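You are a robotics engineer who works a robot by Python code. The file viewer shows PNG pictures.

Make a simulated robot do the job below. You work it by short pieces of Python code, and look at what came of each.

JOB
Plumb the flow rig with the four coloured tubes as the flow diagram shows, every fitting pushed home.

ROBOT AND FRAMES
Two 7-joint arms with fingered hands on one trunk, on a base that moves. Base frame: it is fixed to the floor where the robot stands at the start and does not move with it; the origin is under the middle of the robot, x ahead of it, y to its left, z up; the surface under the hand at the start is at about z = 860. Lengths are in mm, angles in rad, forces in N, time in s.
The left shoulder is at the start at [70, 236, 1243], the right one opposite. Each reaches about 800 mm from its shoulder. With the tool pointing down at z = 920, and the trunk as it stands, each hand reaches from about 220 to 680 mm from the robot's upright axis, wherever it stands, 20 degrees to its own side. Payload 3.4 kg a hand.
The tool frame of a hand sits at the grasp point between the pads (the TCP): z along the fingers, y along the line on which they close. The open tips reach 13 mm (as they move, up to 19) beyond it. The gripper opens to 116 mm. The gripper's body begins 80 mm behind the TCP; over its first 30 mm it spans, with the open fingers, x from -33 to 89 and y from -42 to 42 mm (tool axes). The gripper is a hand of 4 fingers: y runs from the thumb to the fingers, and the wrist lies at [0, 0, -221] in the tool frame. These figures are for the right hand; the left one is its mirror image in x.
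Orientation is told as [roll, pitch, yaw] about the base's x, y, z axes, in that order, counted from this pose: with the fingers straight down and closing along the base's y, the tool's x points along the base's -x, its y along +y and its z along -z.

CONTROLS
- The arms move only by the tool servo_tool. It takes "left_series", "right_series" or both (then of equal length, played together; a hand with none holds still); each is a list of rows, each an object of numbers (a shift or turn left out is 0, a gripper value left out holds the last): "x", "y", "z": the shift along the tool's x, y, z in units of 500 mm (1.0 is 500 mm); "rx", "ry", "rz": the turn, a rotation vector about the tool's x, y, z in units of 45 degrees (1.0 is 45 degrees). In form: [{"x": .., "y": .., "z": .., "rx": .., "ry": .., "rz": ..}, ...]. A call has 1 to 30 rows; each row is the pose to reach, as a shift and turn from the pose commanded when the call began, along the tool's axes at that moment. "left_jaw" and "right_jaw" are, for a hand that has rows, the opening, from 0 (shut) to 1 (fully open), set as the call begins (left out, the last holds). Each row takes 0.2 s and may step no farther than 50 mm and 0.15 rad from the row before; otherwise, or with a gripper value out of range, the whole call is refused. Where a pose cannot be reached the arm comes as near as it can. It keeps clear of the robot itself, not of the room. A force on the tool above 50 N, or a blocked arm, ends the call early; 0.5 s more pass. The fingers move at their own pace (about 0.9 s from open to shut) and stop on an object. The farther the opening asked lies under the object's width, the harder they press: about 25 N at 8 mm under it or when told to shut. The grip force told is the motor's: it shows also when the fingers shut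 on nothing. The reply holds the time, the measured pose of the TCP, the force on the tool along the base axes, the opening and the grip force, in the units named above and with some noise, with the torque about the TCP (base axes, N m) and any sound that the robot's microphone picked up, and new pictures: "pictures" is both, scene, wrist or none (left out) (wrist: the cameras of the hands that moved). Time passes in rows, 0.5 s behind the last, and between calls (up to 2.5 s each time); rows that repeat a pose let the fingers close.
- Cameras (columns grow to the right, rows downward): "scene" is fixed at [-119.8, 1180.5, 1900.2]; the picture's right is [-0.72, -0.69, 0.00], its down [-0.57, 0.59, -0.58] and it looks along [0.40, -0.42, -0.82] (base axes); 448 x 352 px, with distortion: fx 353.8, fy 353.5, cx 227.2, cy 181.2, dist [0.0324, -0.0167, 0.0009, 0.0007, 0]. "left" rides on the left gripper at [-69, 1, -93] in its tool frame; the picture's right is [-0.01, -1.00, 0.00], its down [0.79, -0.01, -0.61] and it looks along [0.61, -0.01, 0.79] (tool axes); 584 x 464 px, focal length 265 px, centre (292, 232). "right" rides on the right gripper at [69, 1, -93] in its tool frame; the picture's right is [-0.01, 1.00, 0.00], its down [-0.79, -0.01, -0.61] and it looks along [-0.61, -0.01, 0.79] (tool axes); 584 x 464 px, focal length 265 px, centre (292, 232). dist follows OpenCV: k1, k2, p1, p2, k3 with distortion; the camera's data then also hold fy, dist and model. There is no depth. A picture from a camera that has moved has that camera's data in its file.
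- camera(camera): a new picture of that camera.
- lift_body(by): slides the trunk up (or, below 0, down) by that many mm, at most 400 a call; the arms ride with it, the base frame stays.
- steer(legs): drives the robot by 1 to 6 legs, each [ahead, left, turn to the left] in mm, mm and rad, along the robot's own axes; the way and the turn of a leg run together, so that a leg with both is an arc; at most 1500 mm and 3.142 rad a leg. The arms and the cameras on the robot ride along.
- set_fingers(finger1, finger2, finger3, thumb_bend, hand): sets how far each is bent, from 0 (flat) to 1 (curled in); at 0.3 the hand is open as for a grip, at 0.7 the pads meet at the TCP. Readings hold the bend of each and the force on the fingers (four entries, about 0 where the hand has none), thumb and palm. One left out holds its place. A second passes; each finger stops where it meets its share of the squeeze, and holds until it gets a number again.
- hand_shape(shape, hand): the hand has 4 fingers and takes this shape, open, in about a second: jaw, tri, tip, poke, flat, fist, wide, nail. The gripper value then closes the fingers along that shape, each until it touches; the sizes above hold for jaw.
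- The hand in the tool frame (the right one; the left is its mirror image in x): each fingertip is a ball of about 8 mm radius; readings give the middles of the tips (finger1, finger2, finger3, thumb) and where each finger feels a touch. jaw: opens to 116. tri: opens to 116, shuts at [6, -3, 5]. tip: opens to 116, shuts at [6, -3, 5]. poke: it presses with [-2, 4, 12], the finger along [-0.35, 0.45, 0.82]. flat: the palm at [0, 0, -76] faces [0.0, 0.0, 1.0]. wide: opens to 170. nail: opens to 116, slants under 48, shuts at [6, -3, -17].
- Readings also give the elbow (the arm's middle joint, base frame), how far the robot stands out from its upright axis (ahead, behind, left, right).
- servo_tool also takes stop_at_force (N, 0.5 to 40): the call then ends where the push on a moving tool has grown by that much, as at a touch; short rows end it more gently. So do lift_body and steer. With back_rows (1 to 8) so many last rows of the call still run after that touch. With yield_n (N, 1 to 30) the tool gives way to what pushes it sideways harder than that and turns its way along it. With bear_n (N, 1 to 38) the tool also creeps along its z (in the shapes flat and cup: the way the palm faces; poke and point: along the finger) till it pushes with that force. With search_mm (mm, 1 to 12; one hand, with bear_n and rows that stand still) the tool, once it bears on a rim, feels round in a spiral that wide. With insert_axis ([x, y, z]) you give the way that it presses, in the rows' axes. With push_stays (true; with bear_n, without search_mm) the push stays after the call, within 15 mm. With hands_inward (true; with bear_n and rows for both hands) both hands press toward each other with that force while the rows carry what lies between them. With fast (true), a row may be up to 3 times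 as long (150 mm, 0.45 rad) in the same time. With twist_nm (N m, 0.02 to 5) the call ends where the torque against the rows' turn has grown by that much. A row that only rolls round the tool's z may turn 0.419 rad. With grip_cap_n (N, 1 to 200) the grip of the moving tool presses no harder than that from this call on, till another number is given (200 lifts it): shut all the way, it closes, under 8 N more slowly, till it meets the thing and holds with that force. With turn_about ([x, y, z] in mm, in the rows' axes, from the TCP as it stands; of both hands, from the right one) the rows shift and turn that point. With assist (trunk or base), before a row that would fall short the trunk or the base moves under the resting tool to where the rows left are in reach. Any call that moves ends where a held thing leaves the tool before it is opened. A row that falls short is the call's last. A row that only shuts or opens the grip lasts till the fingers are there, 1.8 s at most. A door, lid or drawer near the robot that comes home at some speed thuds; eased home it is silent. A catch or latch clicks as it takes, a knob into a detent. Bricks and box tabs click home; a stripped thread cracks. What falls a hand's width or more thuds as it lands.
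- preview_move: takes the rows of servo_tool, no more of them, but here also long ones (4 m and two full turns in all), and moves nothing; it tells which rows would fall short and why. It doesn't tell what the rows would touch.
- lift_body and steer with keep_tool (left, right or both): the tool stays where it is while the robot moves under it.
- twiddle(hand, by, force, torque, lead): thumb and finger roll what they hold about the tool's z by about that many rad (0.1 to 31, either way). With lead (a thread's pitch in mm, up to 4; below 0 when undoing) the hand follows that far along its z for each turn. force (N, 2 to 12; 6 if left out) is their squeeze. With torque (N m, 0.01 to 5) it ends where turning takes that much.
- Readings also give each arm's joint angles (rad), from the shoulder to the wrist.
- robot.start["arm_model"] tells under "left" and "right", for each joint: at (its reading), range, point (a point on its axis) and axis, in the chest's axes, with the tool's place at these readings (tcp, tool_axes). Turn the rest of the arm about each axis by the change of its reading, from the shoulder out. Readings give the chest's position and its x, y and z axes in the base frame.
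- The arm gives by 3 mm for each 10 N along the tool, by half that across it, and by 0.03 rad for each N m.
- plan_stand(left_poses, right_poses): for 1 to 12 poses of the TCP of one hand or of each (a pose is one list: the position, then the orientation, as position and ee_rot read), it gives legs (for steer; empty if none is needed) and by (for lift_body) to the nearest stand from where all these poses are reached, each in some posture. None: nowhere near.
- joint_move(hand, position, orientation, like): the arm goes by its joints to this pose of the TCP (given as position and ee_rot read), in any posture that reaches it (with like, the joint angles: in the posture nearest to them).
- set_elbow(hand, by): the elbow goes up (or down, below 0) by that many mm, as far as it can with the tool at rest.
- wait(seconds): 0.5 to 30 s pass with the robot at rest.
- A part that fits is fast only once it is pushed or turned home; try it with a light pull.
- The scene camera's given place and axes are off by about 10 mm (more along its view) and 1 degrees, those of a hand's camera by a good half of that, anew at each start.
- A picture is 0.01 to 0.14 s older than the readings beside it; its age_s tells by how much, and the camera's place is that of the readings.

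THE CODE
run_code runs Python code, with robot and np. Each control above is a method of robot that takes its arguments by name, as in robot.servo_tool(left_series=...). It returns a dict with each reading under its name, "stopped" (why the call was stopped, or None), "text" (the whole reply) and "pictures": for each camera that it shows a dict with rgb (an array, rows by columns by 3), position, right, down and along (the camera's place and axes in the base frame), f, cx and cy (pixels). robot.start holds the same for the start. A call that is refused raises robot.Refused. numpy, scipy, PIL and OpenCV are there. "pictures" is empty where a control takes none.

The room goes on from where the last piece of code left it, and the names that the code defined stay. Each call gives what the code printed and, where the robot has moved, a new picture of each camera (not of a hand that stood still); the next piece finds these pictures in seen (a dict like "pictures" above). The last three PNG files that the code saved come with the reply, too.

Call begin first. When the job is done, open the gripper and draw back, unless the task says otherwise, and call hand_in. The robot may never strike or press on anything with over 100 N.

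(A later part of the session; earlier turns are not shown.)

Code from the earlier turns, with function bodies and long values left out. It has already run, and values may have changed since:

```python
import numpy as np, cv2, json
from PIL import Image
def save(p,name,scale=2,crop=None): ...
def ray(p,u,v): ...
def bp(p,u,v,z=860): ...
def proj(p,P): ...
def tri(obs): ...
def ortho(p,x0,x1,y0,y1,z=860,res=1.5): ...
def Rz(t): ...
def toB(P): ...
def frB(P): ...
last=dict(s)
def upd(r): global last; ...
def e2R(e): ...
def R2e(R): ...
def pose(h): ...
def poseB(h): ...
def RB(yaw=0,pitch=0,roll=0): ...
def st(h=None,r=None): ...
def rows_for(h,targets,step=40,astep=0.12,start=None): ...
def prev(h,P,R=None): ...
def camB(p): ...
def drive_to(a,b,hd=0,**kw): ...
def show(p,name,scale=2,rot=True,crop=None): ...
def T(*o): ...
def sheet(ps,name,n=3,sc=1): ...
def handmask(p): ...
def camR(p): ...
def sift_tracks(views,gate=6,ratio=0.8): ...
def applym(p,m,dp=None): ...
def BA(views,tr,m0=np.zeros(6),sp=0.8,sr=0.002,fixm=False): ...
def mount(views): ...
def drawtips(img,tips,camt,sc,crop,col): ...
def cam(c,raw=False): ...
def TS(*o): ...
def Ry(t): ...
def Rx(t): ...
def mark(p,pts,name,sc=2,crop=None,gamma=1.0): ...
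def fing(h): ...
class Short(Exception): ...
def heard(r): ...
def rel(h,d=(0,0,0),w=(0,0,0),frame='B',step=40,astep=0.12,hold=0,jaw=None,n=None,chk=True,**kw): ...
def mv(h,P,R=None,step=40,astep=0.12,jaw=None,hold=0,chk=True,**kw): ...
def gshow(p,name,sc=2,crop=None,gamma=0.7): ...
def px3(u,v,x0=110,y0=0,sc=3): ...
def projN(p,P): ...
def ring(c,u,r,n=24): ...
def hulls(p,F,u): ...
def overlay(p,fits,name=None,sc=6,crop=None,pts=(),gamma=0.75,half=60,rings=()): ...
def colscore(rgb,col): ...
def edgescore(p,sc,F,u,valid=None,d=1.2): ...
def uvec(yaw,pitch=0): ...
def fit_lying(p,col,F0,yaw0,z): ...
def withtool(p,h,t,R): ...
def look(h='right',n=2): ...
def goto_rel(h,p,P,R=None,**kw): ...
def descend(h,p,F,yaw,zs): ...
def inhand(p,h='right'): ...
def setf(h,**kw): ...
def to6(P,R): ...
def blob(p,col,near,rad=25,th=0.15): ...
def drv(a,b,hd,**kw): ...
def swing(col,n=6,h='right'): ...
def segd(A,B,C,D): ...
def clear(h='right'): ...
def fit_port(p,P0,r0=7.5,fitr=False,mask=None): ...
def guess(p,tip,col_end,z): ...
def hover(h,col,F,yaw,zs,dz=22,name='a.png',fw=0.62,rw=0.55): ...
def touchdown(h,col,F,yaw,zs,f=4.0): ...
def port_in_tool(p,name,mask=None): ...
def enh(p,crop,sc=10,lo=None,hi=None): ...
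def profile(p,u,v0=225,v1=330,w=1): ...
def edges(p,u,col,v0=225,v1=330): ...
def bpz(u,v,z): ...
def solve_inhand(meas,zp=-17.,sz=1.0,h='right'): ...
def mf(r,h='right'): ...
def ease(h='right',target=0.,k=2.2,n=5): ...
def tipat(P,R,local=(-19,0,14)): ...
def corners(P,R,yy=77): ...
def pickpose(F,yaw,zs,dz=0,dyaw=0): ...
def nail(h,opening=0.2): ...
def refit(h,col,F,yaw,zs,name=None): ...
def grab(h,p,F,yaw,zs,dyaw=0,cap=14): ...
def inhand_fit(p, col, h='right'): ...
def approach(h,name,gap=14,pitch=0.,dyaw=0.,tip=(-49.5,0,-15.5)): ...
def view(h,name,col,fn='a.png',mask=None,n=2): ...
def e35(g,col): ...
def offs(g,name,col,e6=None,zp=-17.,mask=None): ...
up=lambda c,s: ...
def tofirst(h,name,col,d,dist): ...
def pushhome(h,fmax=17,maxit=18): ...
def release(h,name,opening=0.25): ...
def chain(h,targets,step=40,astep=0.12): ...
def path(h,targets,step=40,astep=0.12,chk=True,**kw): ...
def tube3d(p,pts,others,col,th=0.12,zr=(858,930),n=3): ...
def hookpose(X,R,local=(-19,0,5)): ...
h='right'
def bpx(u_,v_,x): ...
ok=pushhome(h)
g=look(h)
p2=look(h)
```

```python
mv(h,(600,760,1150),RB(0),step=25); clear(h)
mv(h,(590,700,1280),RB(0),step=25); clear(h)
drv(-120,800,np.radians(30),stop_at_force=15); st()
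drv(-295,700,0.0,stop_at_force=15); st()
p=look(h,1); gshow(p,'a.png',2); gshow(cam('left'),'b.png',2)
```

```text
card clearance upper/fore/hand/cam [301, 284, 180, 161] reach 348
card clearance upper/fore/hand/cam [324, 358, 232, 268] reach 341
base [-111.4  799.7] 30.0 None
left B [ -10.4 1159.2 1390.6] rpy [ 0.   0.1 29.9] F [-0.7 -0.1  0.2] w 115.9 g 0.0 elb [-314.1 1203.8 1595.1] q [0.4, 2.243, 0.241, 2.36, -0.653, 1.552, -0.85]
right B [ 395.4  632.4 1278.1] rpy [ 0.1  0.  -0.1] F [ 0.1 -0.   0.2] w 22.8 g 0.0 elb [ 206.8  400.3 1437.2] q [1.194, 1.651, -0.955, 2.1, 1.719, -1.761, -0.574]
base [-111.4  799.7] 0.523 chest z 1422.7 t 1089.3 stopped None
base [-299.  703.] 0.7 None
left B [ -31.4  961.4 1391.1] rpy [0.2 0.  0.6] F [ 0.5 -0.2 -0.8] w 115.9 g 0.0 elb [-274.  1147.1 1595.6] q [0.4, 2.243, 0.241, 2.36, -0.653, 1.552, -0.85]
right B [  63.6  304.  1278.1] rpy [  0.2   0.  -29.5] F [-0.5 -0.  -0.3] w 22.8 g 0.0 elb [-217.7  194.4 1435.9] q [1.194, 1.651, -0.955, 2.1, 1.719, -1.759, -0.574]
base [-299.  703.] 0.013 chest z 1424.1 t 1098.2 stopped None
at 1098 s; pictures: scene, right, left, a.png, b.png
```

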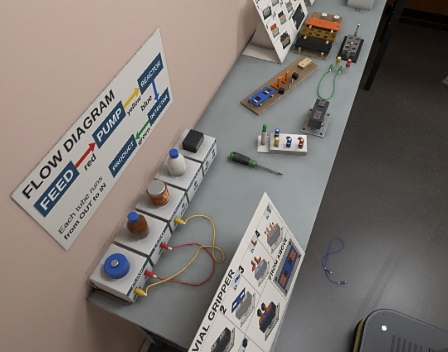

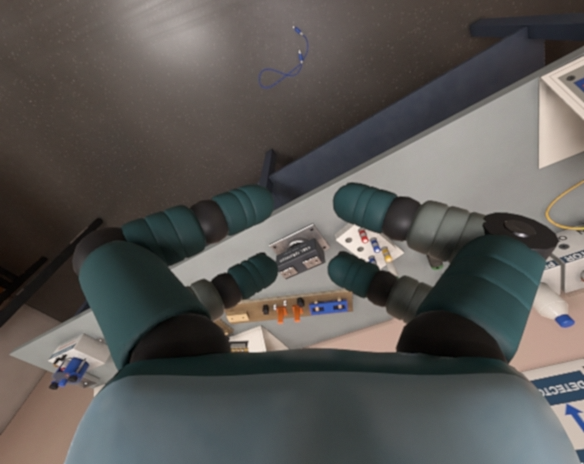

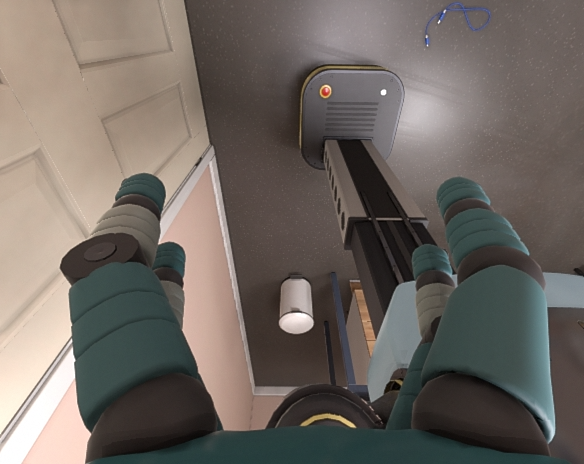

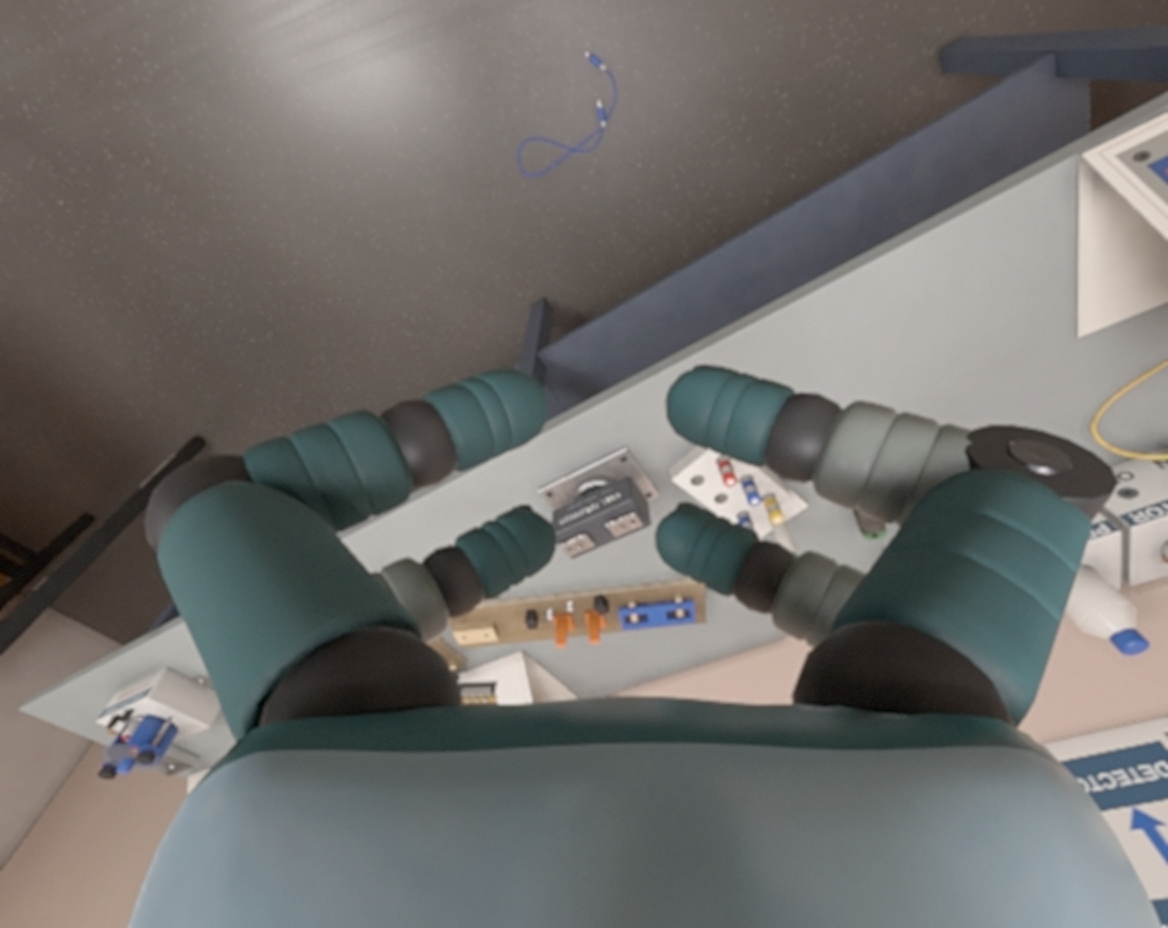

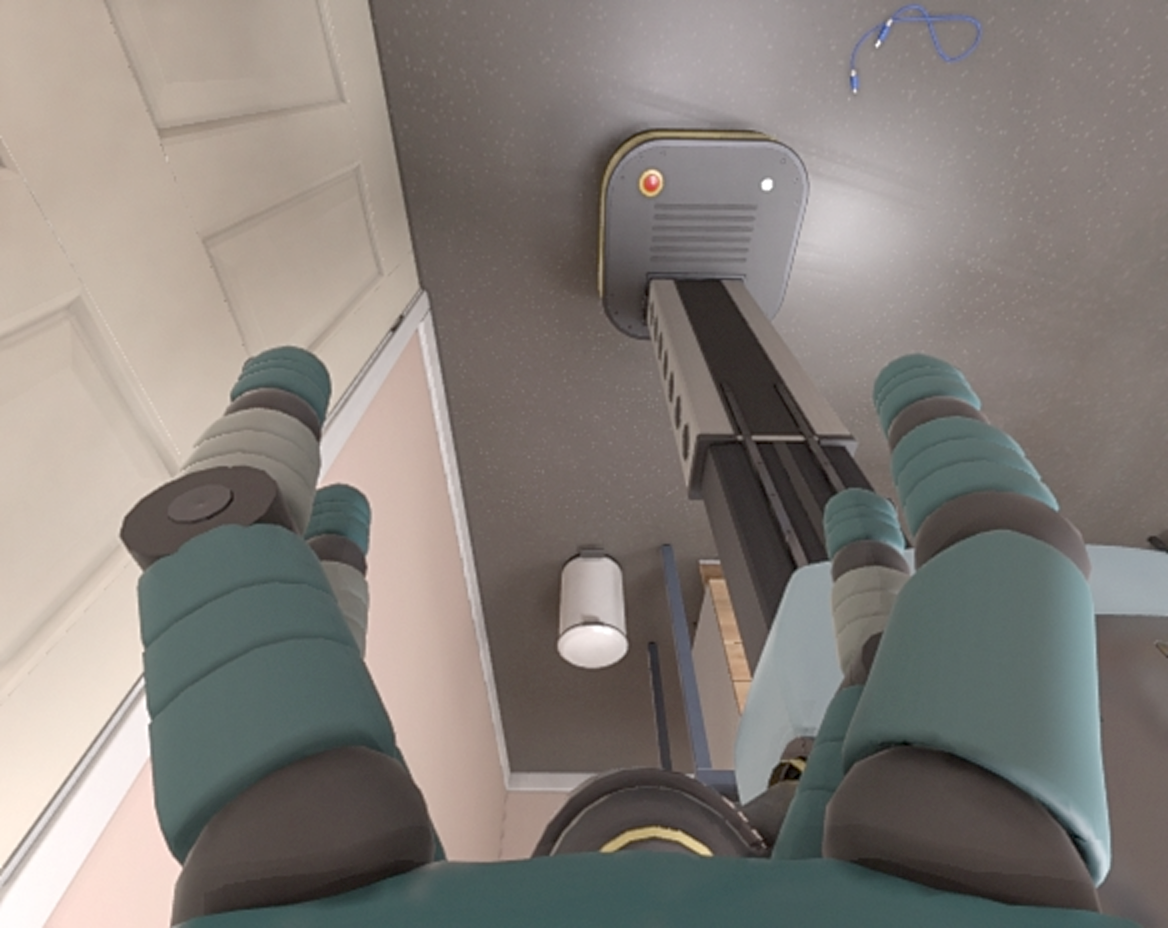

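```python
for px in [(586,54),(604,68),(599,102),(603,124),(520,160),(535,176),(572,150),(615,95)]: print(px,bp(p,px[0]/2,px[1]/2,7))
drv(-310,520,0.0,stop_at_force=15)
mv(h,(20,280,1150),RB(np.radians(-60)),step=30); st(h)
r=upd(robot.lift_body(by=-400)); heard(r); st()
p=look(h,1); gshow(p,'a.png',2)
```

```text
(586, 54) [ -9.3 350.6   7. ]
(604, 68) [ 29.7 371.    7. ]
(599, 102) [ 75.2 333.1   7. ]
(603, 124) [114.3 320.8   7. ]
(520, 160) [ 78.  124.9   7. ]
(535, 176) [122.3 136.1   7. ]
(572, 150) [121.6 236.6   7. ]
(615, 95) [ 81.9 368.5   7. ]
base [-307.9  524.3] -0.2 None
right B [  21.5  281.3 1147.3] rpy [  0.1  -0.3 -60.1] F [-0.3  0.1 -0.5] w 22.8 g 0.0 elb [-152.    28.7 1374.1] q [0.958, 1.292, -1.147, 2.396, 1.333, -1.576, 0.543]
base [-307.9  524.3] -0.004 chest z 1422.6 t 1105.2 stopped None
left B [-41.4 779.7 991.6] rpy [-0.1  0.1 -0.4] F [0.  0.  0.3] w 115.9 g 0.1 elb [-279.   966.4 1198.1] q [0.403, 2.239, 0.236, 2.367, -0.658, 1.548, -0.846]
right B [ 20.2 280.9 746.6] rpy [  0.1  -0.3 -60.1] F [-0.4 -0.1 -0.6] w 22.8 g 0.1 elb [-154.3   31.2  979.2] q [0.983, 1.297, -1.18, 2.395, 1.332, -1.562, 0.539]
base [-307.9  524.3] -0.004 chest z 1026.7 t 1110.8 stopped None
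at 1111 s; pictures: scene, right, left, a.png
```

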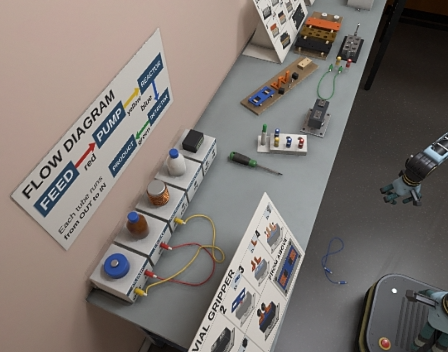

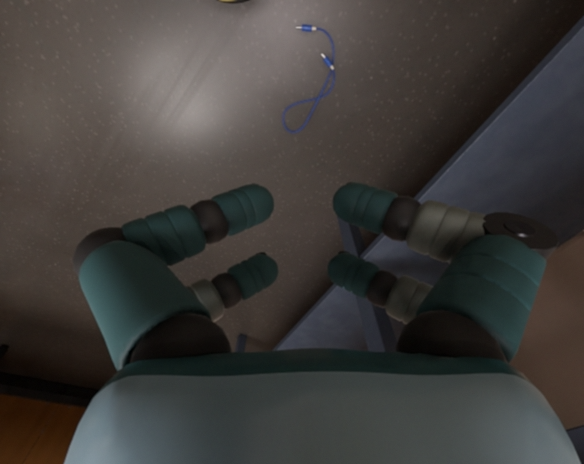

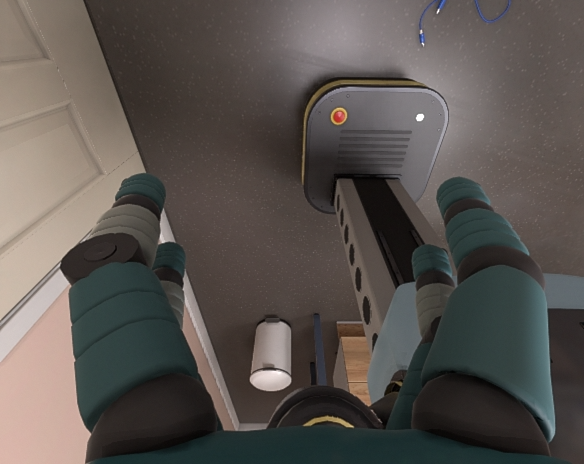

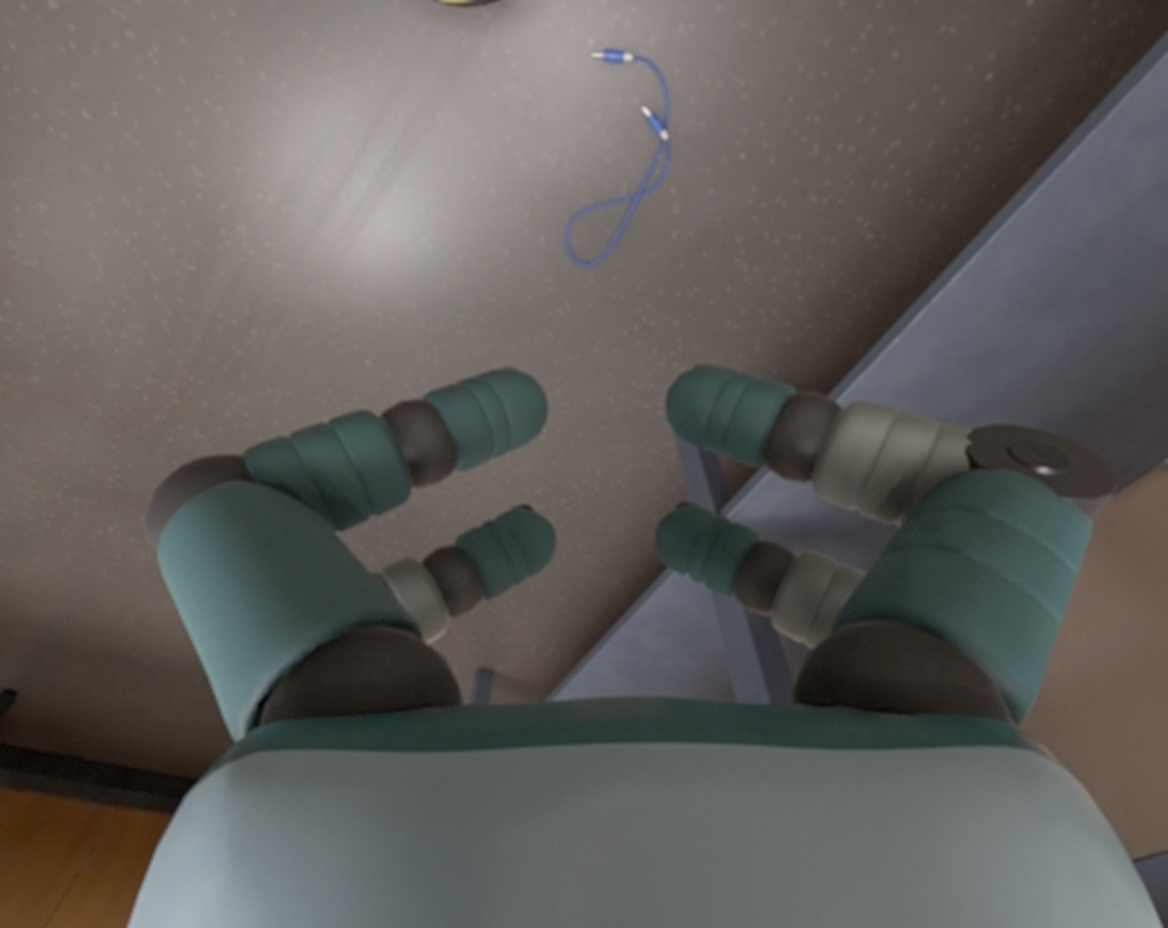

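```python
r=upd(robot.lift_body(by=-395)); heard(r); st()
mv(h,(70,330,190),RB(np.radians(-130)),step=25,hold=1,stop_at_force=8); st(h)
p=look(h,2); Image.fromarray(enh(p,(100,20,500,320),3.6)).save('a.png')
```

```text
left B [-42.4 780.1 597.4] rpy [-0.1  0.1 -0.4] F [-0.4 -0.   0.1] w 115.9 g 0.2 elb [-282.   968.7  799.4] q [0.403, 2.244, 0.241, 2.361, -0.649, 1.553, -0.85]
right B [ 20.6 280.5 353.7] rpy [ -0.1  -0.3 -60. ] F [-0.1  0.1  0.7] w 22.8 g 0.0 elb [-151.6   29.9  582.8] q [0.991, 1.299, -1.18, 2.395, 1.34, -1.567, 0.539]
base [-307.9  524.3] -0.004 chest z 629.5 t 1116.1 stopped None
right B [ 69.4 331.6 188.5] rpy [  -0.2    0.1 -130.1] F [-0.2 -0.6 -0.3] w 22.8 g 0.2 elb [-105.1   93.8  487.2] q [0.724, 0.878, -1.293, 1.906, 0.948, -1.37, 1.71]
base [-307.9  524.3] -0.004 chest z 628.4 t 1123.8 stopped None
at 1124 s; pictures: scene, right, left, a.png
```

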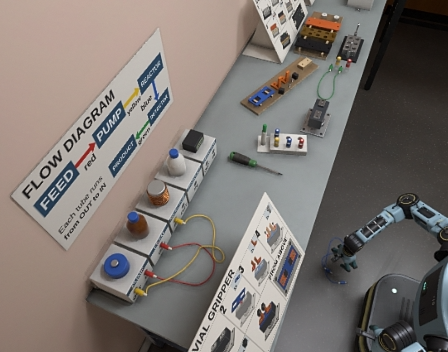

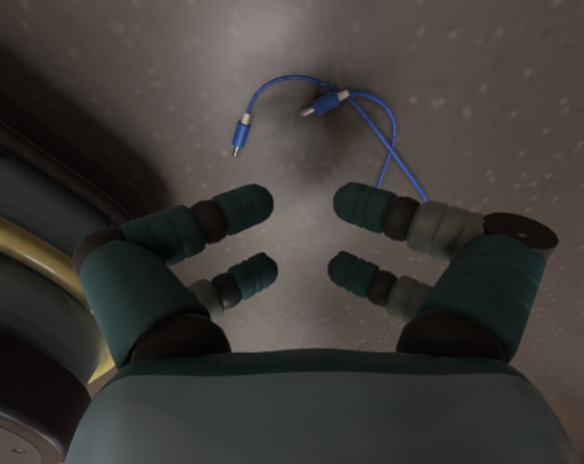

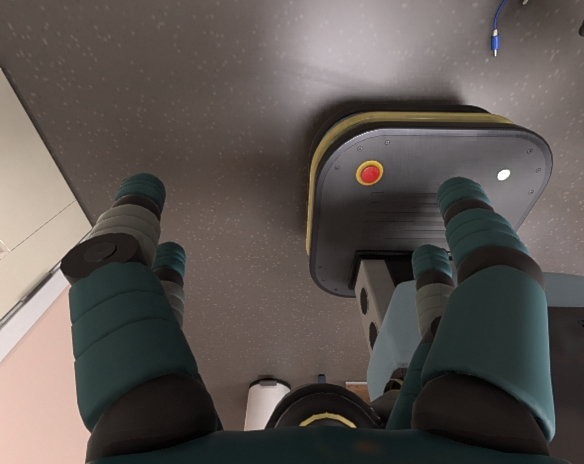

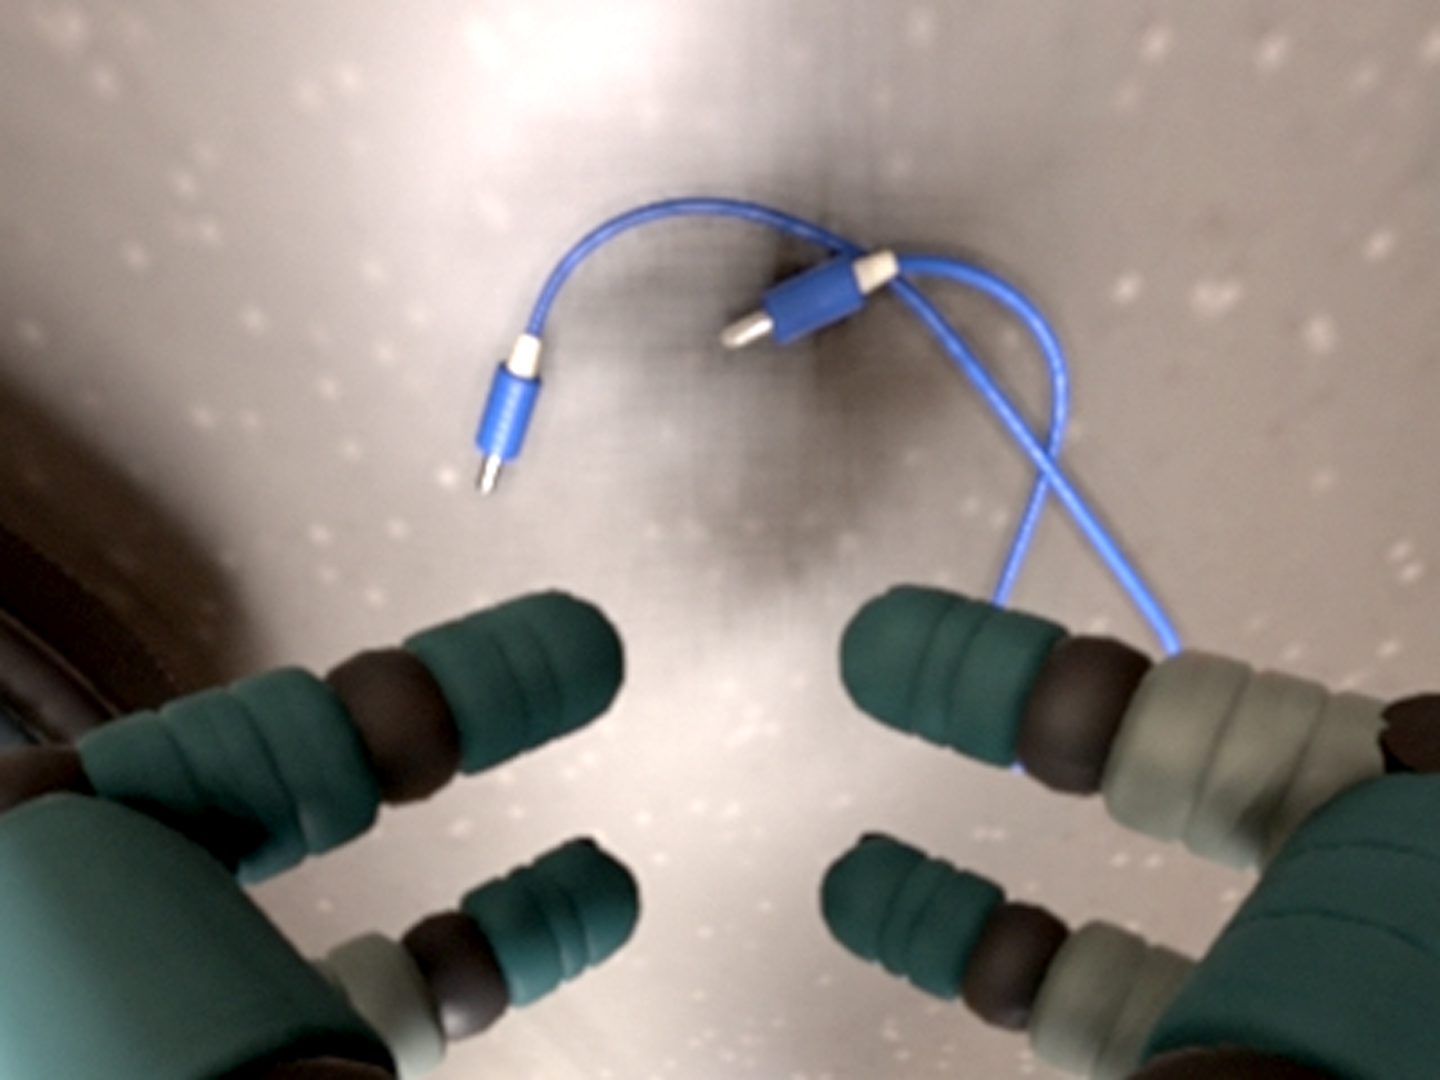

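```python
def pickp(F,yaw,zs,dz=0,pitch=0.12,gs=15.5):
    R=RB(yaw,pitch=pitch); pin=np.array(F,float)-uvec(yaw)*gs; pin[2]=zs+9+dz
    return pin-R@np.array([-19,0,-17.]),R
def grabp(h,p,F,yaw,zs,pitch=0.12,cap=14,gs=15.5):
    P,R=pickp(F,yaw,zs,6,pitch,gs); goto_rel(h,p,P,R,step=8,hold=1,stop_at_force=5)
    r=rel(h,(0,0,-11),step=0.7,stop_at_force=3,chk=False); st(h); fing(h)
    z=poseB(h)[0][2]-(P[2]-6); print('touch err',round(z,1))
    if abs(z)>2.8: raise Short('touch at %.1f'%z)
    qa=look(h)
    r=rel(h,jaw=0.0,hold=6,grip_cap_n=5,bear_n=3,chk=False); fing(h)
    r=rel(h,jaw=0.0,hold=3,grip_cap_n=cap,chk=False); fing(h)
    r=rel(h,(0,0,8),step=8,hold=1); r=rel(h,jaw=0.0,hold=3,grip_cap_n=cap); fing(h); print(r.get(h+'_touch'))
    qb=look(h)
    u=np.array([-np.cos(pitch),0,-np.sin(pitch)])
    Image.fromarray(np.hstack([overlay(inhand(q,h),[(np.array([-19,0,-15.])+u*gs,u)],None,6,crop=(245,200,365,330),gamma=.65) for q in (qa,qb)])).save('a.png')
    return qa,qb
F,yaw=guess(p,(100+486/3.6,20+492/3.6),(100+531/3.6,20+336/3.6),7); F,yaw=fit_lying(p,'blue',F,yaw,7); print(F,np.degrees(yaw))
P,R=pickp(F,yaw,0,60); corners(P,R); print(last.get('stands out'), [k for k in last if 'stand' in k or 'ahead' in k])
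chain(h,[(P,R),(P-[0,0,60],R)],step=15)
mv(h,P,R,step=15,hold=1,stop_at_force=6); st(h)
p,F,yaw=refit(h,'blue',F,yaw,0,'b.png')
```

```text
[  3.1 354.1   7. ] -154.61355054533948
[[-29.0, 424.0, 92.0], [37.0, 285.0, 92.0], [26.0, 450.0, 100.0], [92.0, 311.0, 100.0]]
[455.0, 263.0, 523.0, 498.0] ['stands out']
14 every row is in reach
right B [ 36.3 368.5  55.3] rpy [   0.1    6.9 -154.5] F [-0.  -0.6  0. ] w 22.8 g 0.0 elb [-135.5  132.8  424.2] q [0.445, 0.684, -1.337, 1.627, 0.569, -1.042, 2.206]
base [-307.9  524.3] -0.004 chest z 628.1 t 1130.3 stopped None
fit [  3.9 353.7   7. ] -153.4 in tool [-40.9  -1.6  44.5]
at 1130 s; pictures: scene, right, b.png
```

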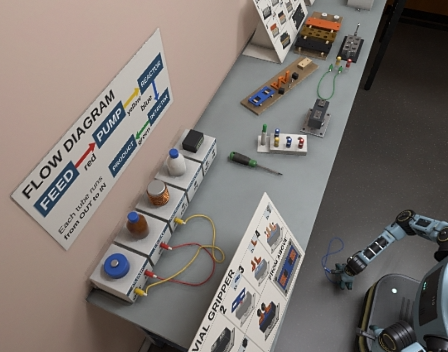

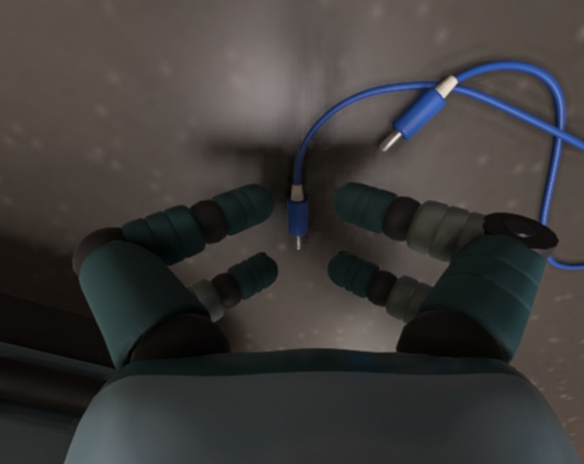

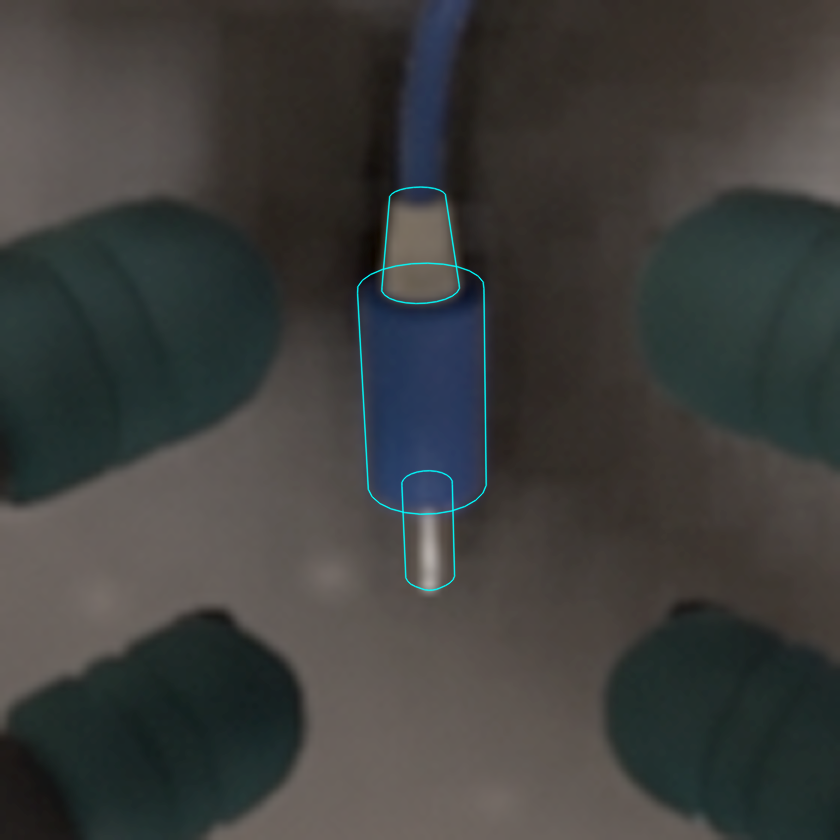

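```python
P,R=pickp(F,yaw,0,20,0.15); mv(h,P,R,step=8,hold=2,stop_at_force=4)
p,F,yaw=refit(h,'blue',F,yaw,0,'b.png')
qa,qb=grabp(h,p,F,yaw,0,pitch=0.15,cap=14)
rel(h,(0,0,55),step=10,hold=1); fing(h)
upd(robot.wait(seconds=4)); fing(h); print(last['right_touch'])
qc=look(h); Image.fromarray(np.hstack([enh(q,(245,180,365,330),4.5) for q in (qa,qb,qc)])).save('c.png')
```

```text
fit [  4.5 354.3   7. ] -153.4 in tool [-35.5  -0.2   2.8]
STOPPED stopped in row 12 (right hand): the force on the tool changed by as much as was asked; the commanded pose now lies on the row's line, as far along as the tool got
right B [ 38.4 371.2  -4.7] rpy [   0.     8.5 -153.5] F [-0.8  0.7 -0.1] w 23.1 g 0.0 elb [-142.1  166.8  403.4] q [0.398, 0.55, -1.347, 1.34, 0.522, -0.857, 2.14]
base [-307.9  524.3] -0.004 chest z 628.0 t 1137.1 stopped stopped in row 12 (right hand): the force on the tool changed by as much as was asked; the commanded pose now lies on the row's line, as far along as the tool got
tips [[19.2, 18.6, -17.9], [-19.2, 20.4, -17.4], [-19.5, -20.1, -17.8], [19.2, -19.3, -16.4]] ff [0.0, 0.3, 0.8, 0.1, 0.0, 0.0] bend [0.67, 0.67, 0.67, 0.48] T [0.01, 0.03, 0.01]
touch err 0.3
tips [[19.0, 5.3, -18.1], [-19.5, 12.5, -18.7], [-18.6, -12.9, -18.2], [19.0, -6.1, -18.3]] ff [0.1, 6.2, 6.7, 0.0, 0.1, 0.0] bend [0.76, 0.72, 0.72, 0.55] T [-0.02, 0.11, 0.03]
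tips [[18.8, 4.8, -19.2], [-19.0, 11.6, -17.9], [-19.0, -11.8, -18.4], [18.9, -4.5, -18.6]] ff [0.1, 13.2, 13.8, 0.1, 0.1, 0.0] bend [0.77, 0.73, 0.73, 0.55] T [-0.01, 0.08, 0.0]
tips [[18.8, 4.8, -19.2], [-19.0, 11.6, -17.9], [-19.0, -11.8, -18.4], [18.9, -4.5, -18.6]] ff [0.1, 12.2, 11.9, 0.1, 0.0, 0.1] bend [0.77, 0.73, 0.73, 0.55] T [-0.0, 0.02, 0.03]
[None, [-18.3, 5.5, -16.3], [-19.0, -6.3, -16.3], None]
tips [[18.8, 4.8, -19.2], [-19.0, 11.6, -17.9], [-19.0, -11.8, -18.4], [18.9, -4.5, -18.6]] ff [0.0, 12.0, 11.7, 0.0, 0.1, 0.1] bend [0.77, 0.73, 0.73, 0.55] T [0.0, -0.04, 0.02]
tips [[18.8, 4.8, -19.2], [-19.0, 11.6, -17.9], [-19.0, -11.8, -18.4], [18.9, -4.5, -18.6]] ff [0.1, 12.1, 11.6, 0.0, 0.1, 0.0] bend [0.77, 0.73, 0.73, 0.55] T [-0.01, 0.01, 0.02]
[None, [-19.2, 6.0, -17.2], [-19.3, -7.8, -16.3], None]
at 1148 s; pictures: scene, right, b.png, a.png, c.png
```

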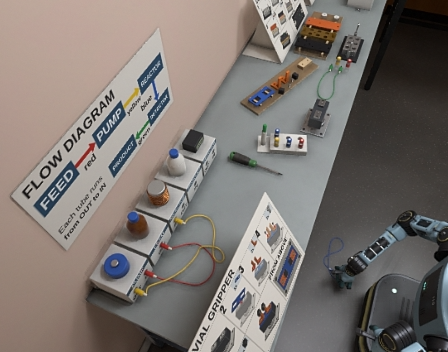

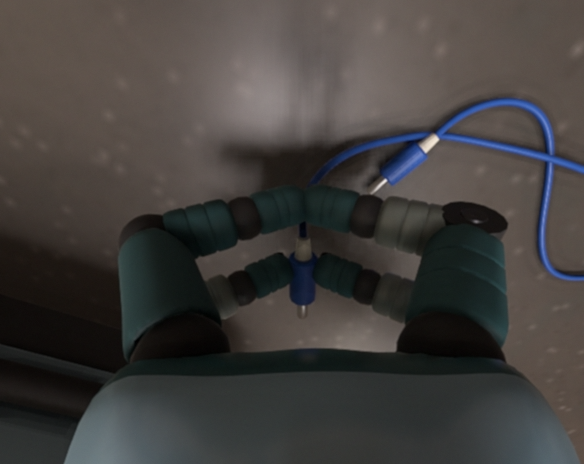

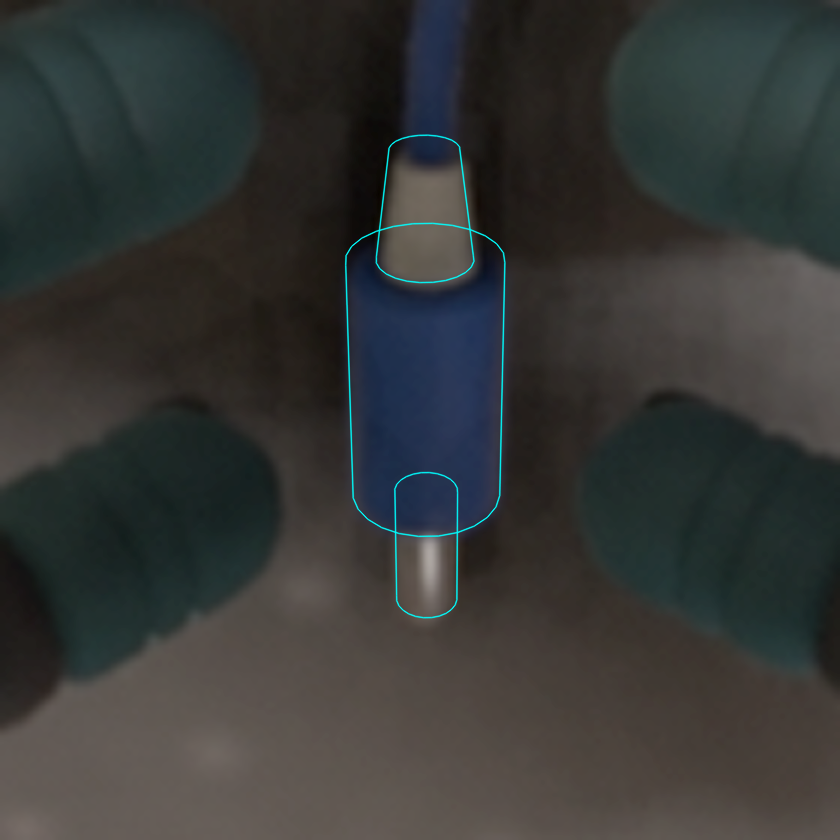

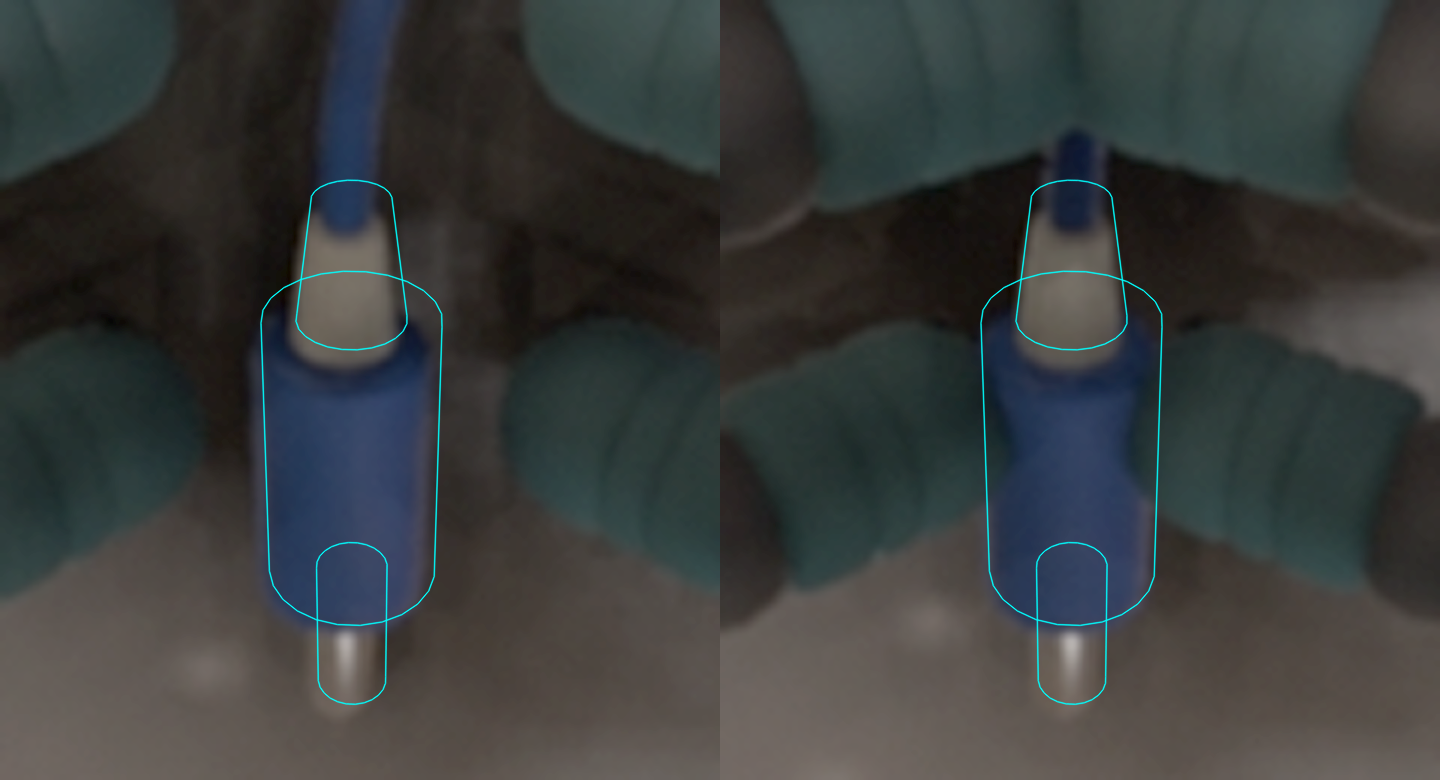

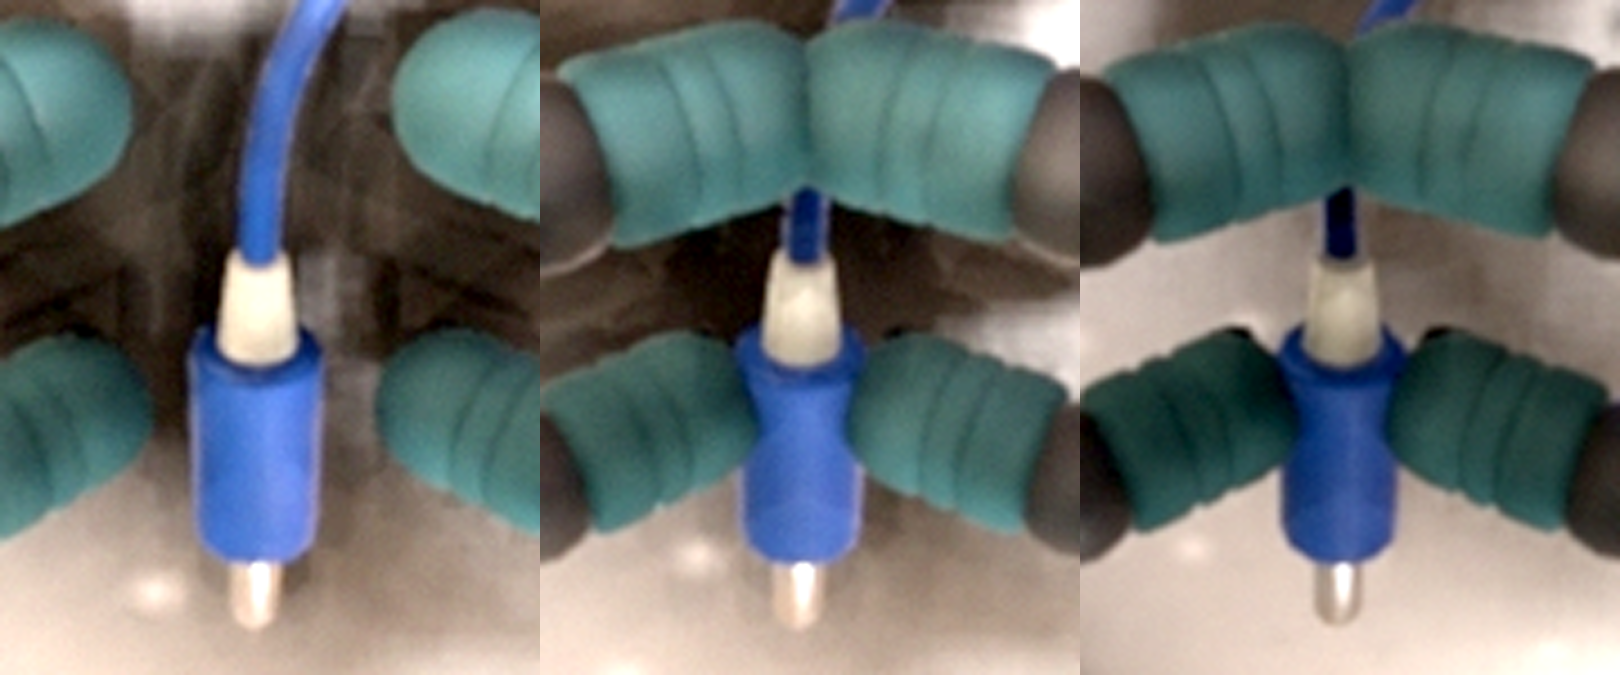

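```python
mv(h,(90,300,200),RB(np.radians(-130),pitch=0.1),step=15,stop_at_force=8)
mv(h,(100,280,380),RB(np.radians(-90),pitch=0.05),step=15,stop_at_force=8); fing(h); q1=look(h,1)
r=upd(robot.lift_body(by=400)); heard(r); fing(h); q2=look(h,1); s=cam('scene'); st(h)
sheet([q1,q2],'a.png',2,1.5); gshow(s,'b.png',3)
```

```text
tips [[18.8, 4.8, -19.2], [-19.0, 11.6, -17.9], [-18.8, -10.5, -18.0], [18.9, -4.5, -18.6]] ff [0.0, 9.8, 10.6, 0.0, 0.1, 0.0] bend [0.77, 0.73, 0.73, 0.55] T [0.0, 0.0, -0.03]
tips [[18.8, 4.8, -19.2], [-19.0, 11.6, -17.9], [-18.8, -10.5, -18.0], [18.9, -4.5, -18.6]] ff [0.0, 9.8, 10.4, 0.0, 0.0, 0.1] bend [0.77, 0.73, 0.73, 0.55] T [0.01, -0.01, 0.02]
right B [101.5 279.4 780. ] rpy [ -0.1   2.5 -89.9] F [ 0.4 -0.4  0.1] w 0.8 g 14.3 elb [-113.3   51.9  967.6] q [1.04, 1.114, -1.065, 2.084, 1.41, -1.665, 0.897]
base [-307.9  524.3] -0.004 chest z 1028.2 t 1169.0 stopped None
at 1170 s; pictures: scene, right, left, a.png, b.png
```

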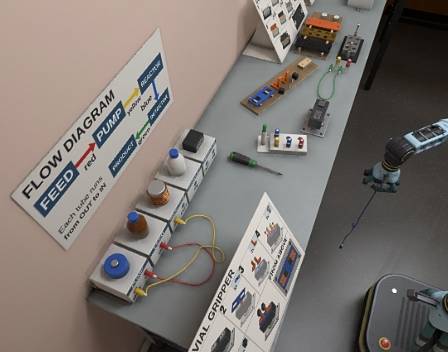

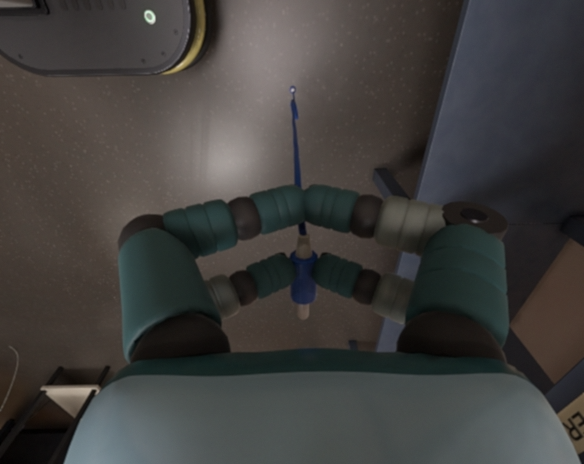

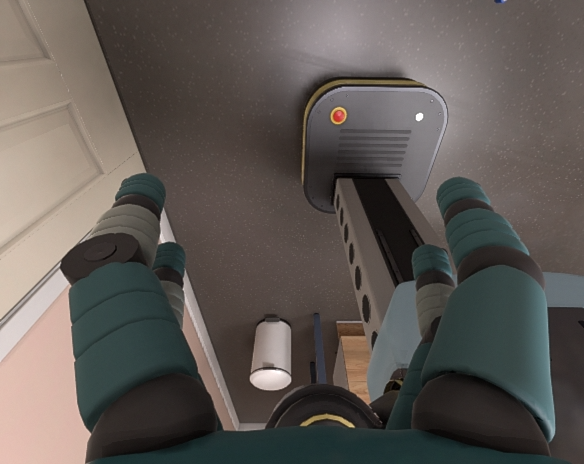

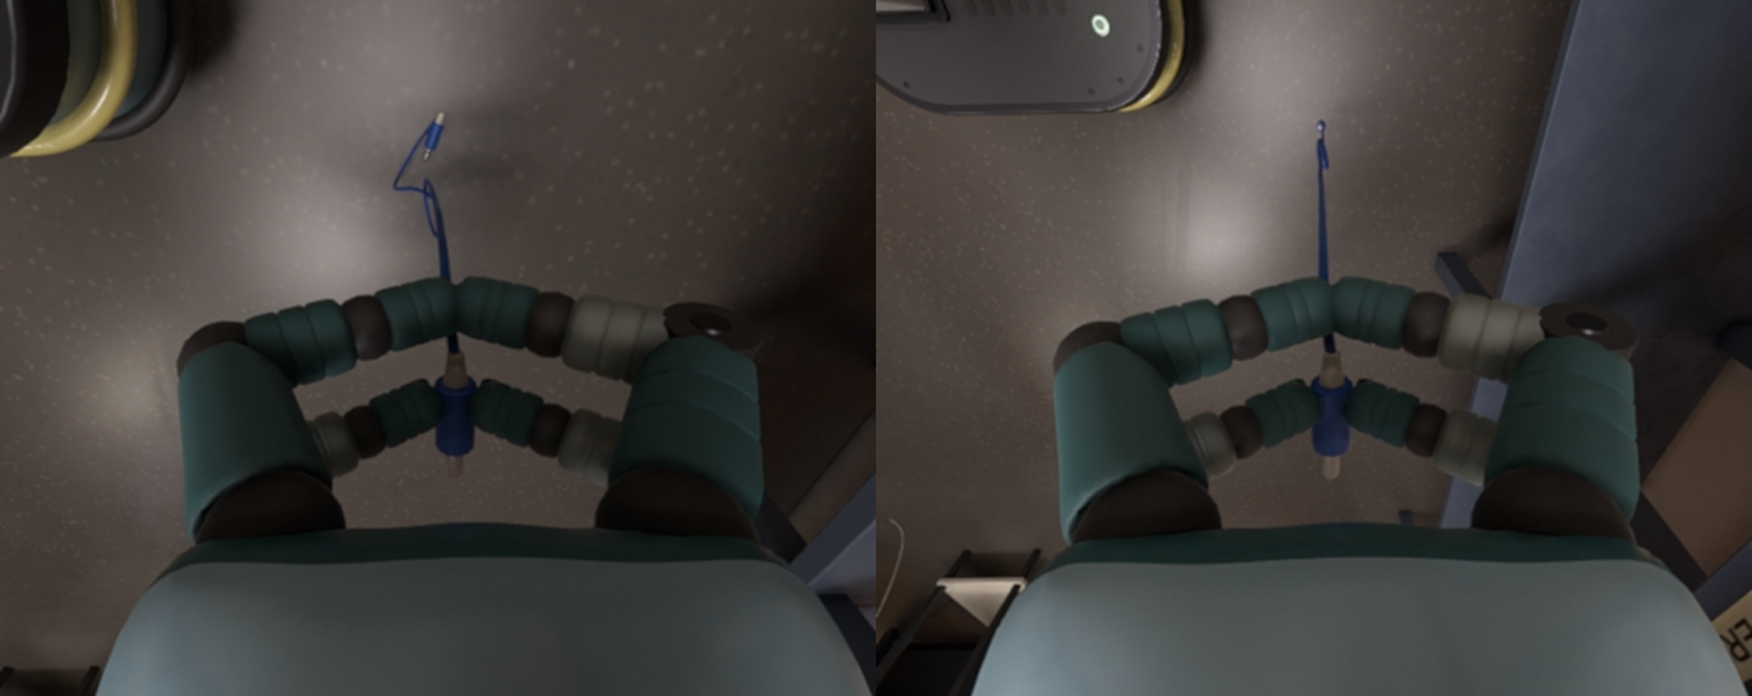

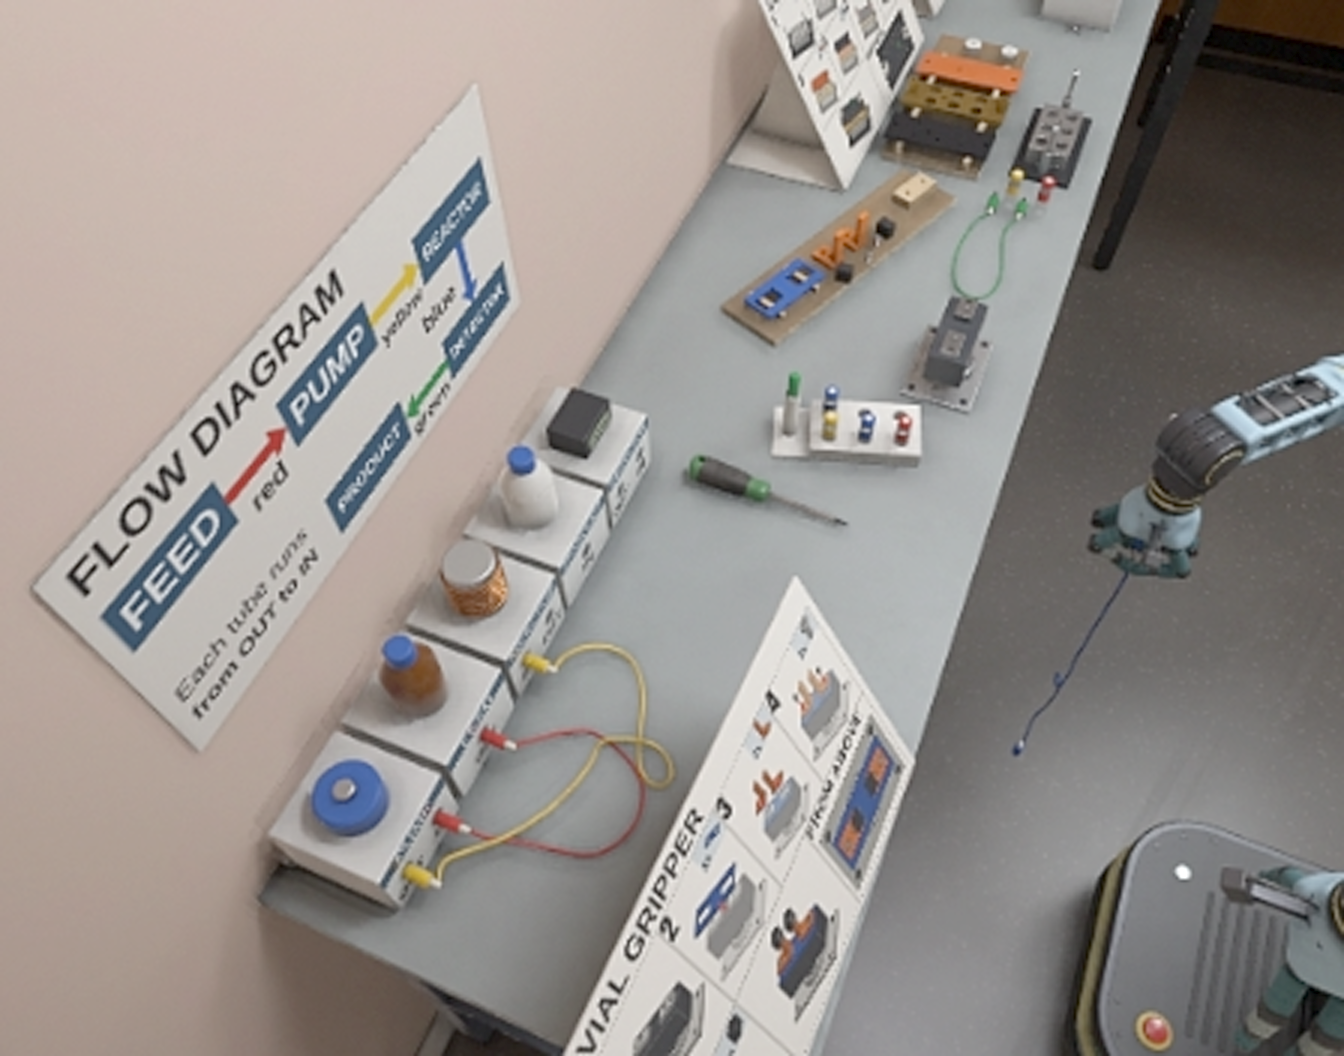

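```python
r=upd(robot.lift_body(by=393)); heard(r); fing(h)
R=RB(np.radians(-60),pitch=0.0)
chain(h,[((130,290,1440),R)],step=15)
mv(h,(130,290,1440),R,step=20); fing(h); st(h)
s=cam('scene'); q=look(h,1); gshow(s,'b.png',3); gshow(q,'a.png',2)
```

```text
tips [[18.8, 4.8, -19.2], [-19.5, 10.2, -17.7], [-18.8, -10.5, -18.0], [18.9, -4.5, -18.6]] ff [0.0, 9.8, 10.3, 0.0, 0.0, 0.1] bend [0.77, 0.73, 0.73, 0.55] T [-0.0, -0.01, -0.01]
18 every row is in reach
tips [[18.8, 4.8, -19.2], [-19.5, 10.2, -17.7], [-18.8, -10.5, -18.0], [18.9, -4.5, -18.6]] ff [0.1, 9.2, 9.3, 0.0, 0.0, 0.0] bend [0.77, 0.74, 0.74, 0.55] T [-0.0, 0.02, 0.01]
right B [ 129.2  291.1 1441. ] rpy [  0.1   0.1 -59.8] F [-0.5 -0.  -0.1] w 0.3 g 14.0 elb [ -71.1   99.8 1526.7] q [2.114, 0.85, -1.518, 1.625, 1.983, -1.995, 0.344]
base [-307.9  524.3] -0.004 chest z 1420.4 t 1180.5 stopped None
at 1181 s; pictures: scene, right, left, b.png, a.png
```

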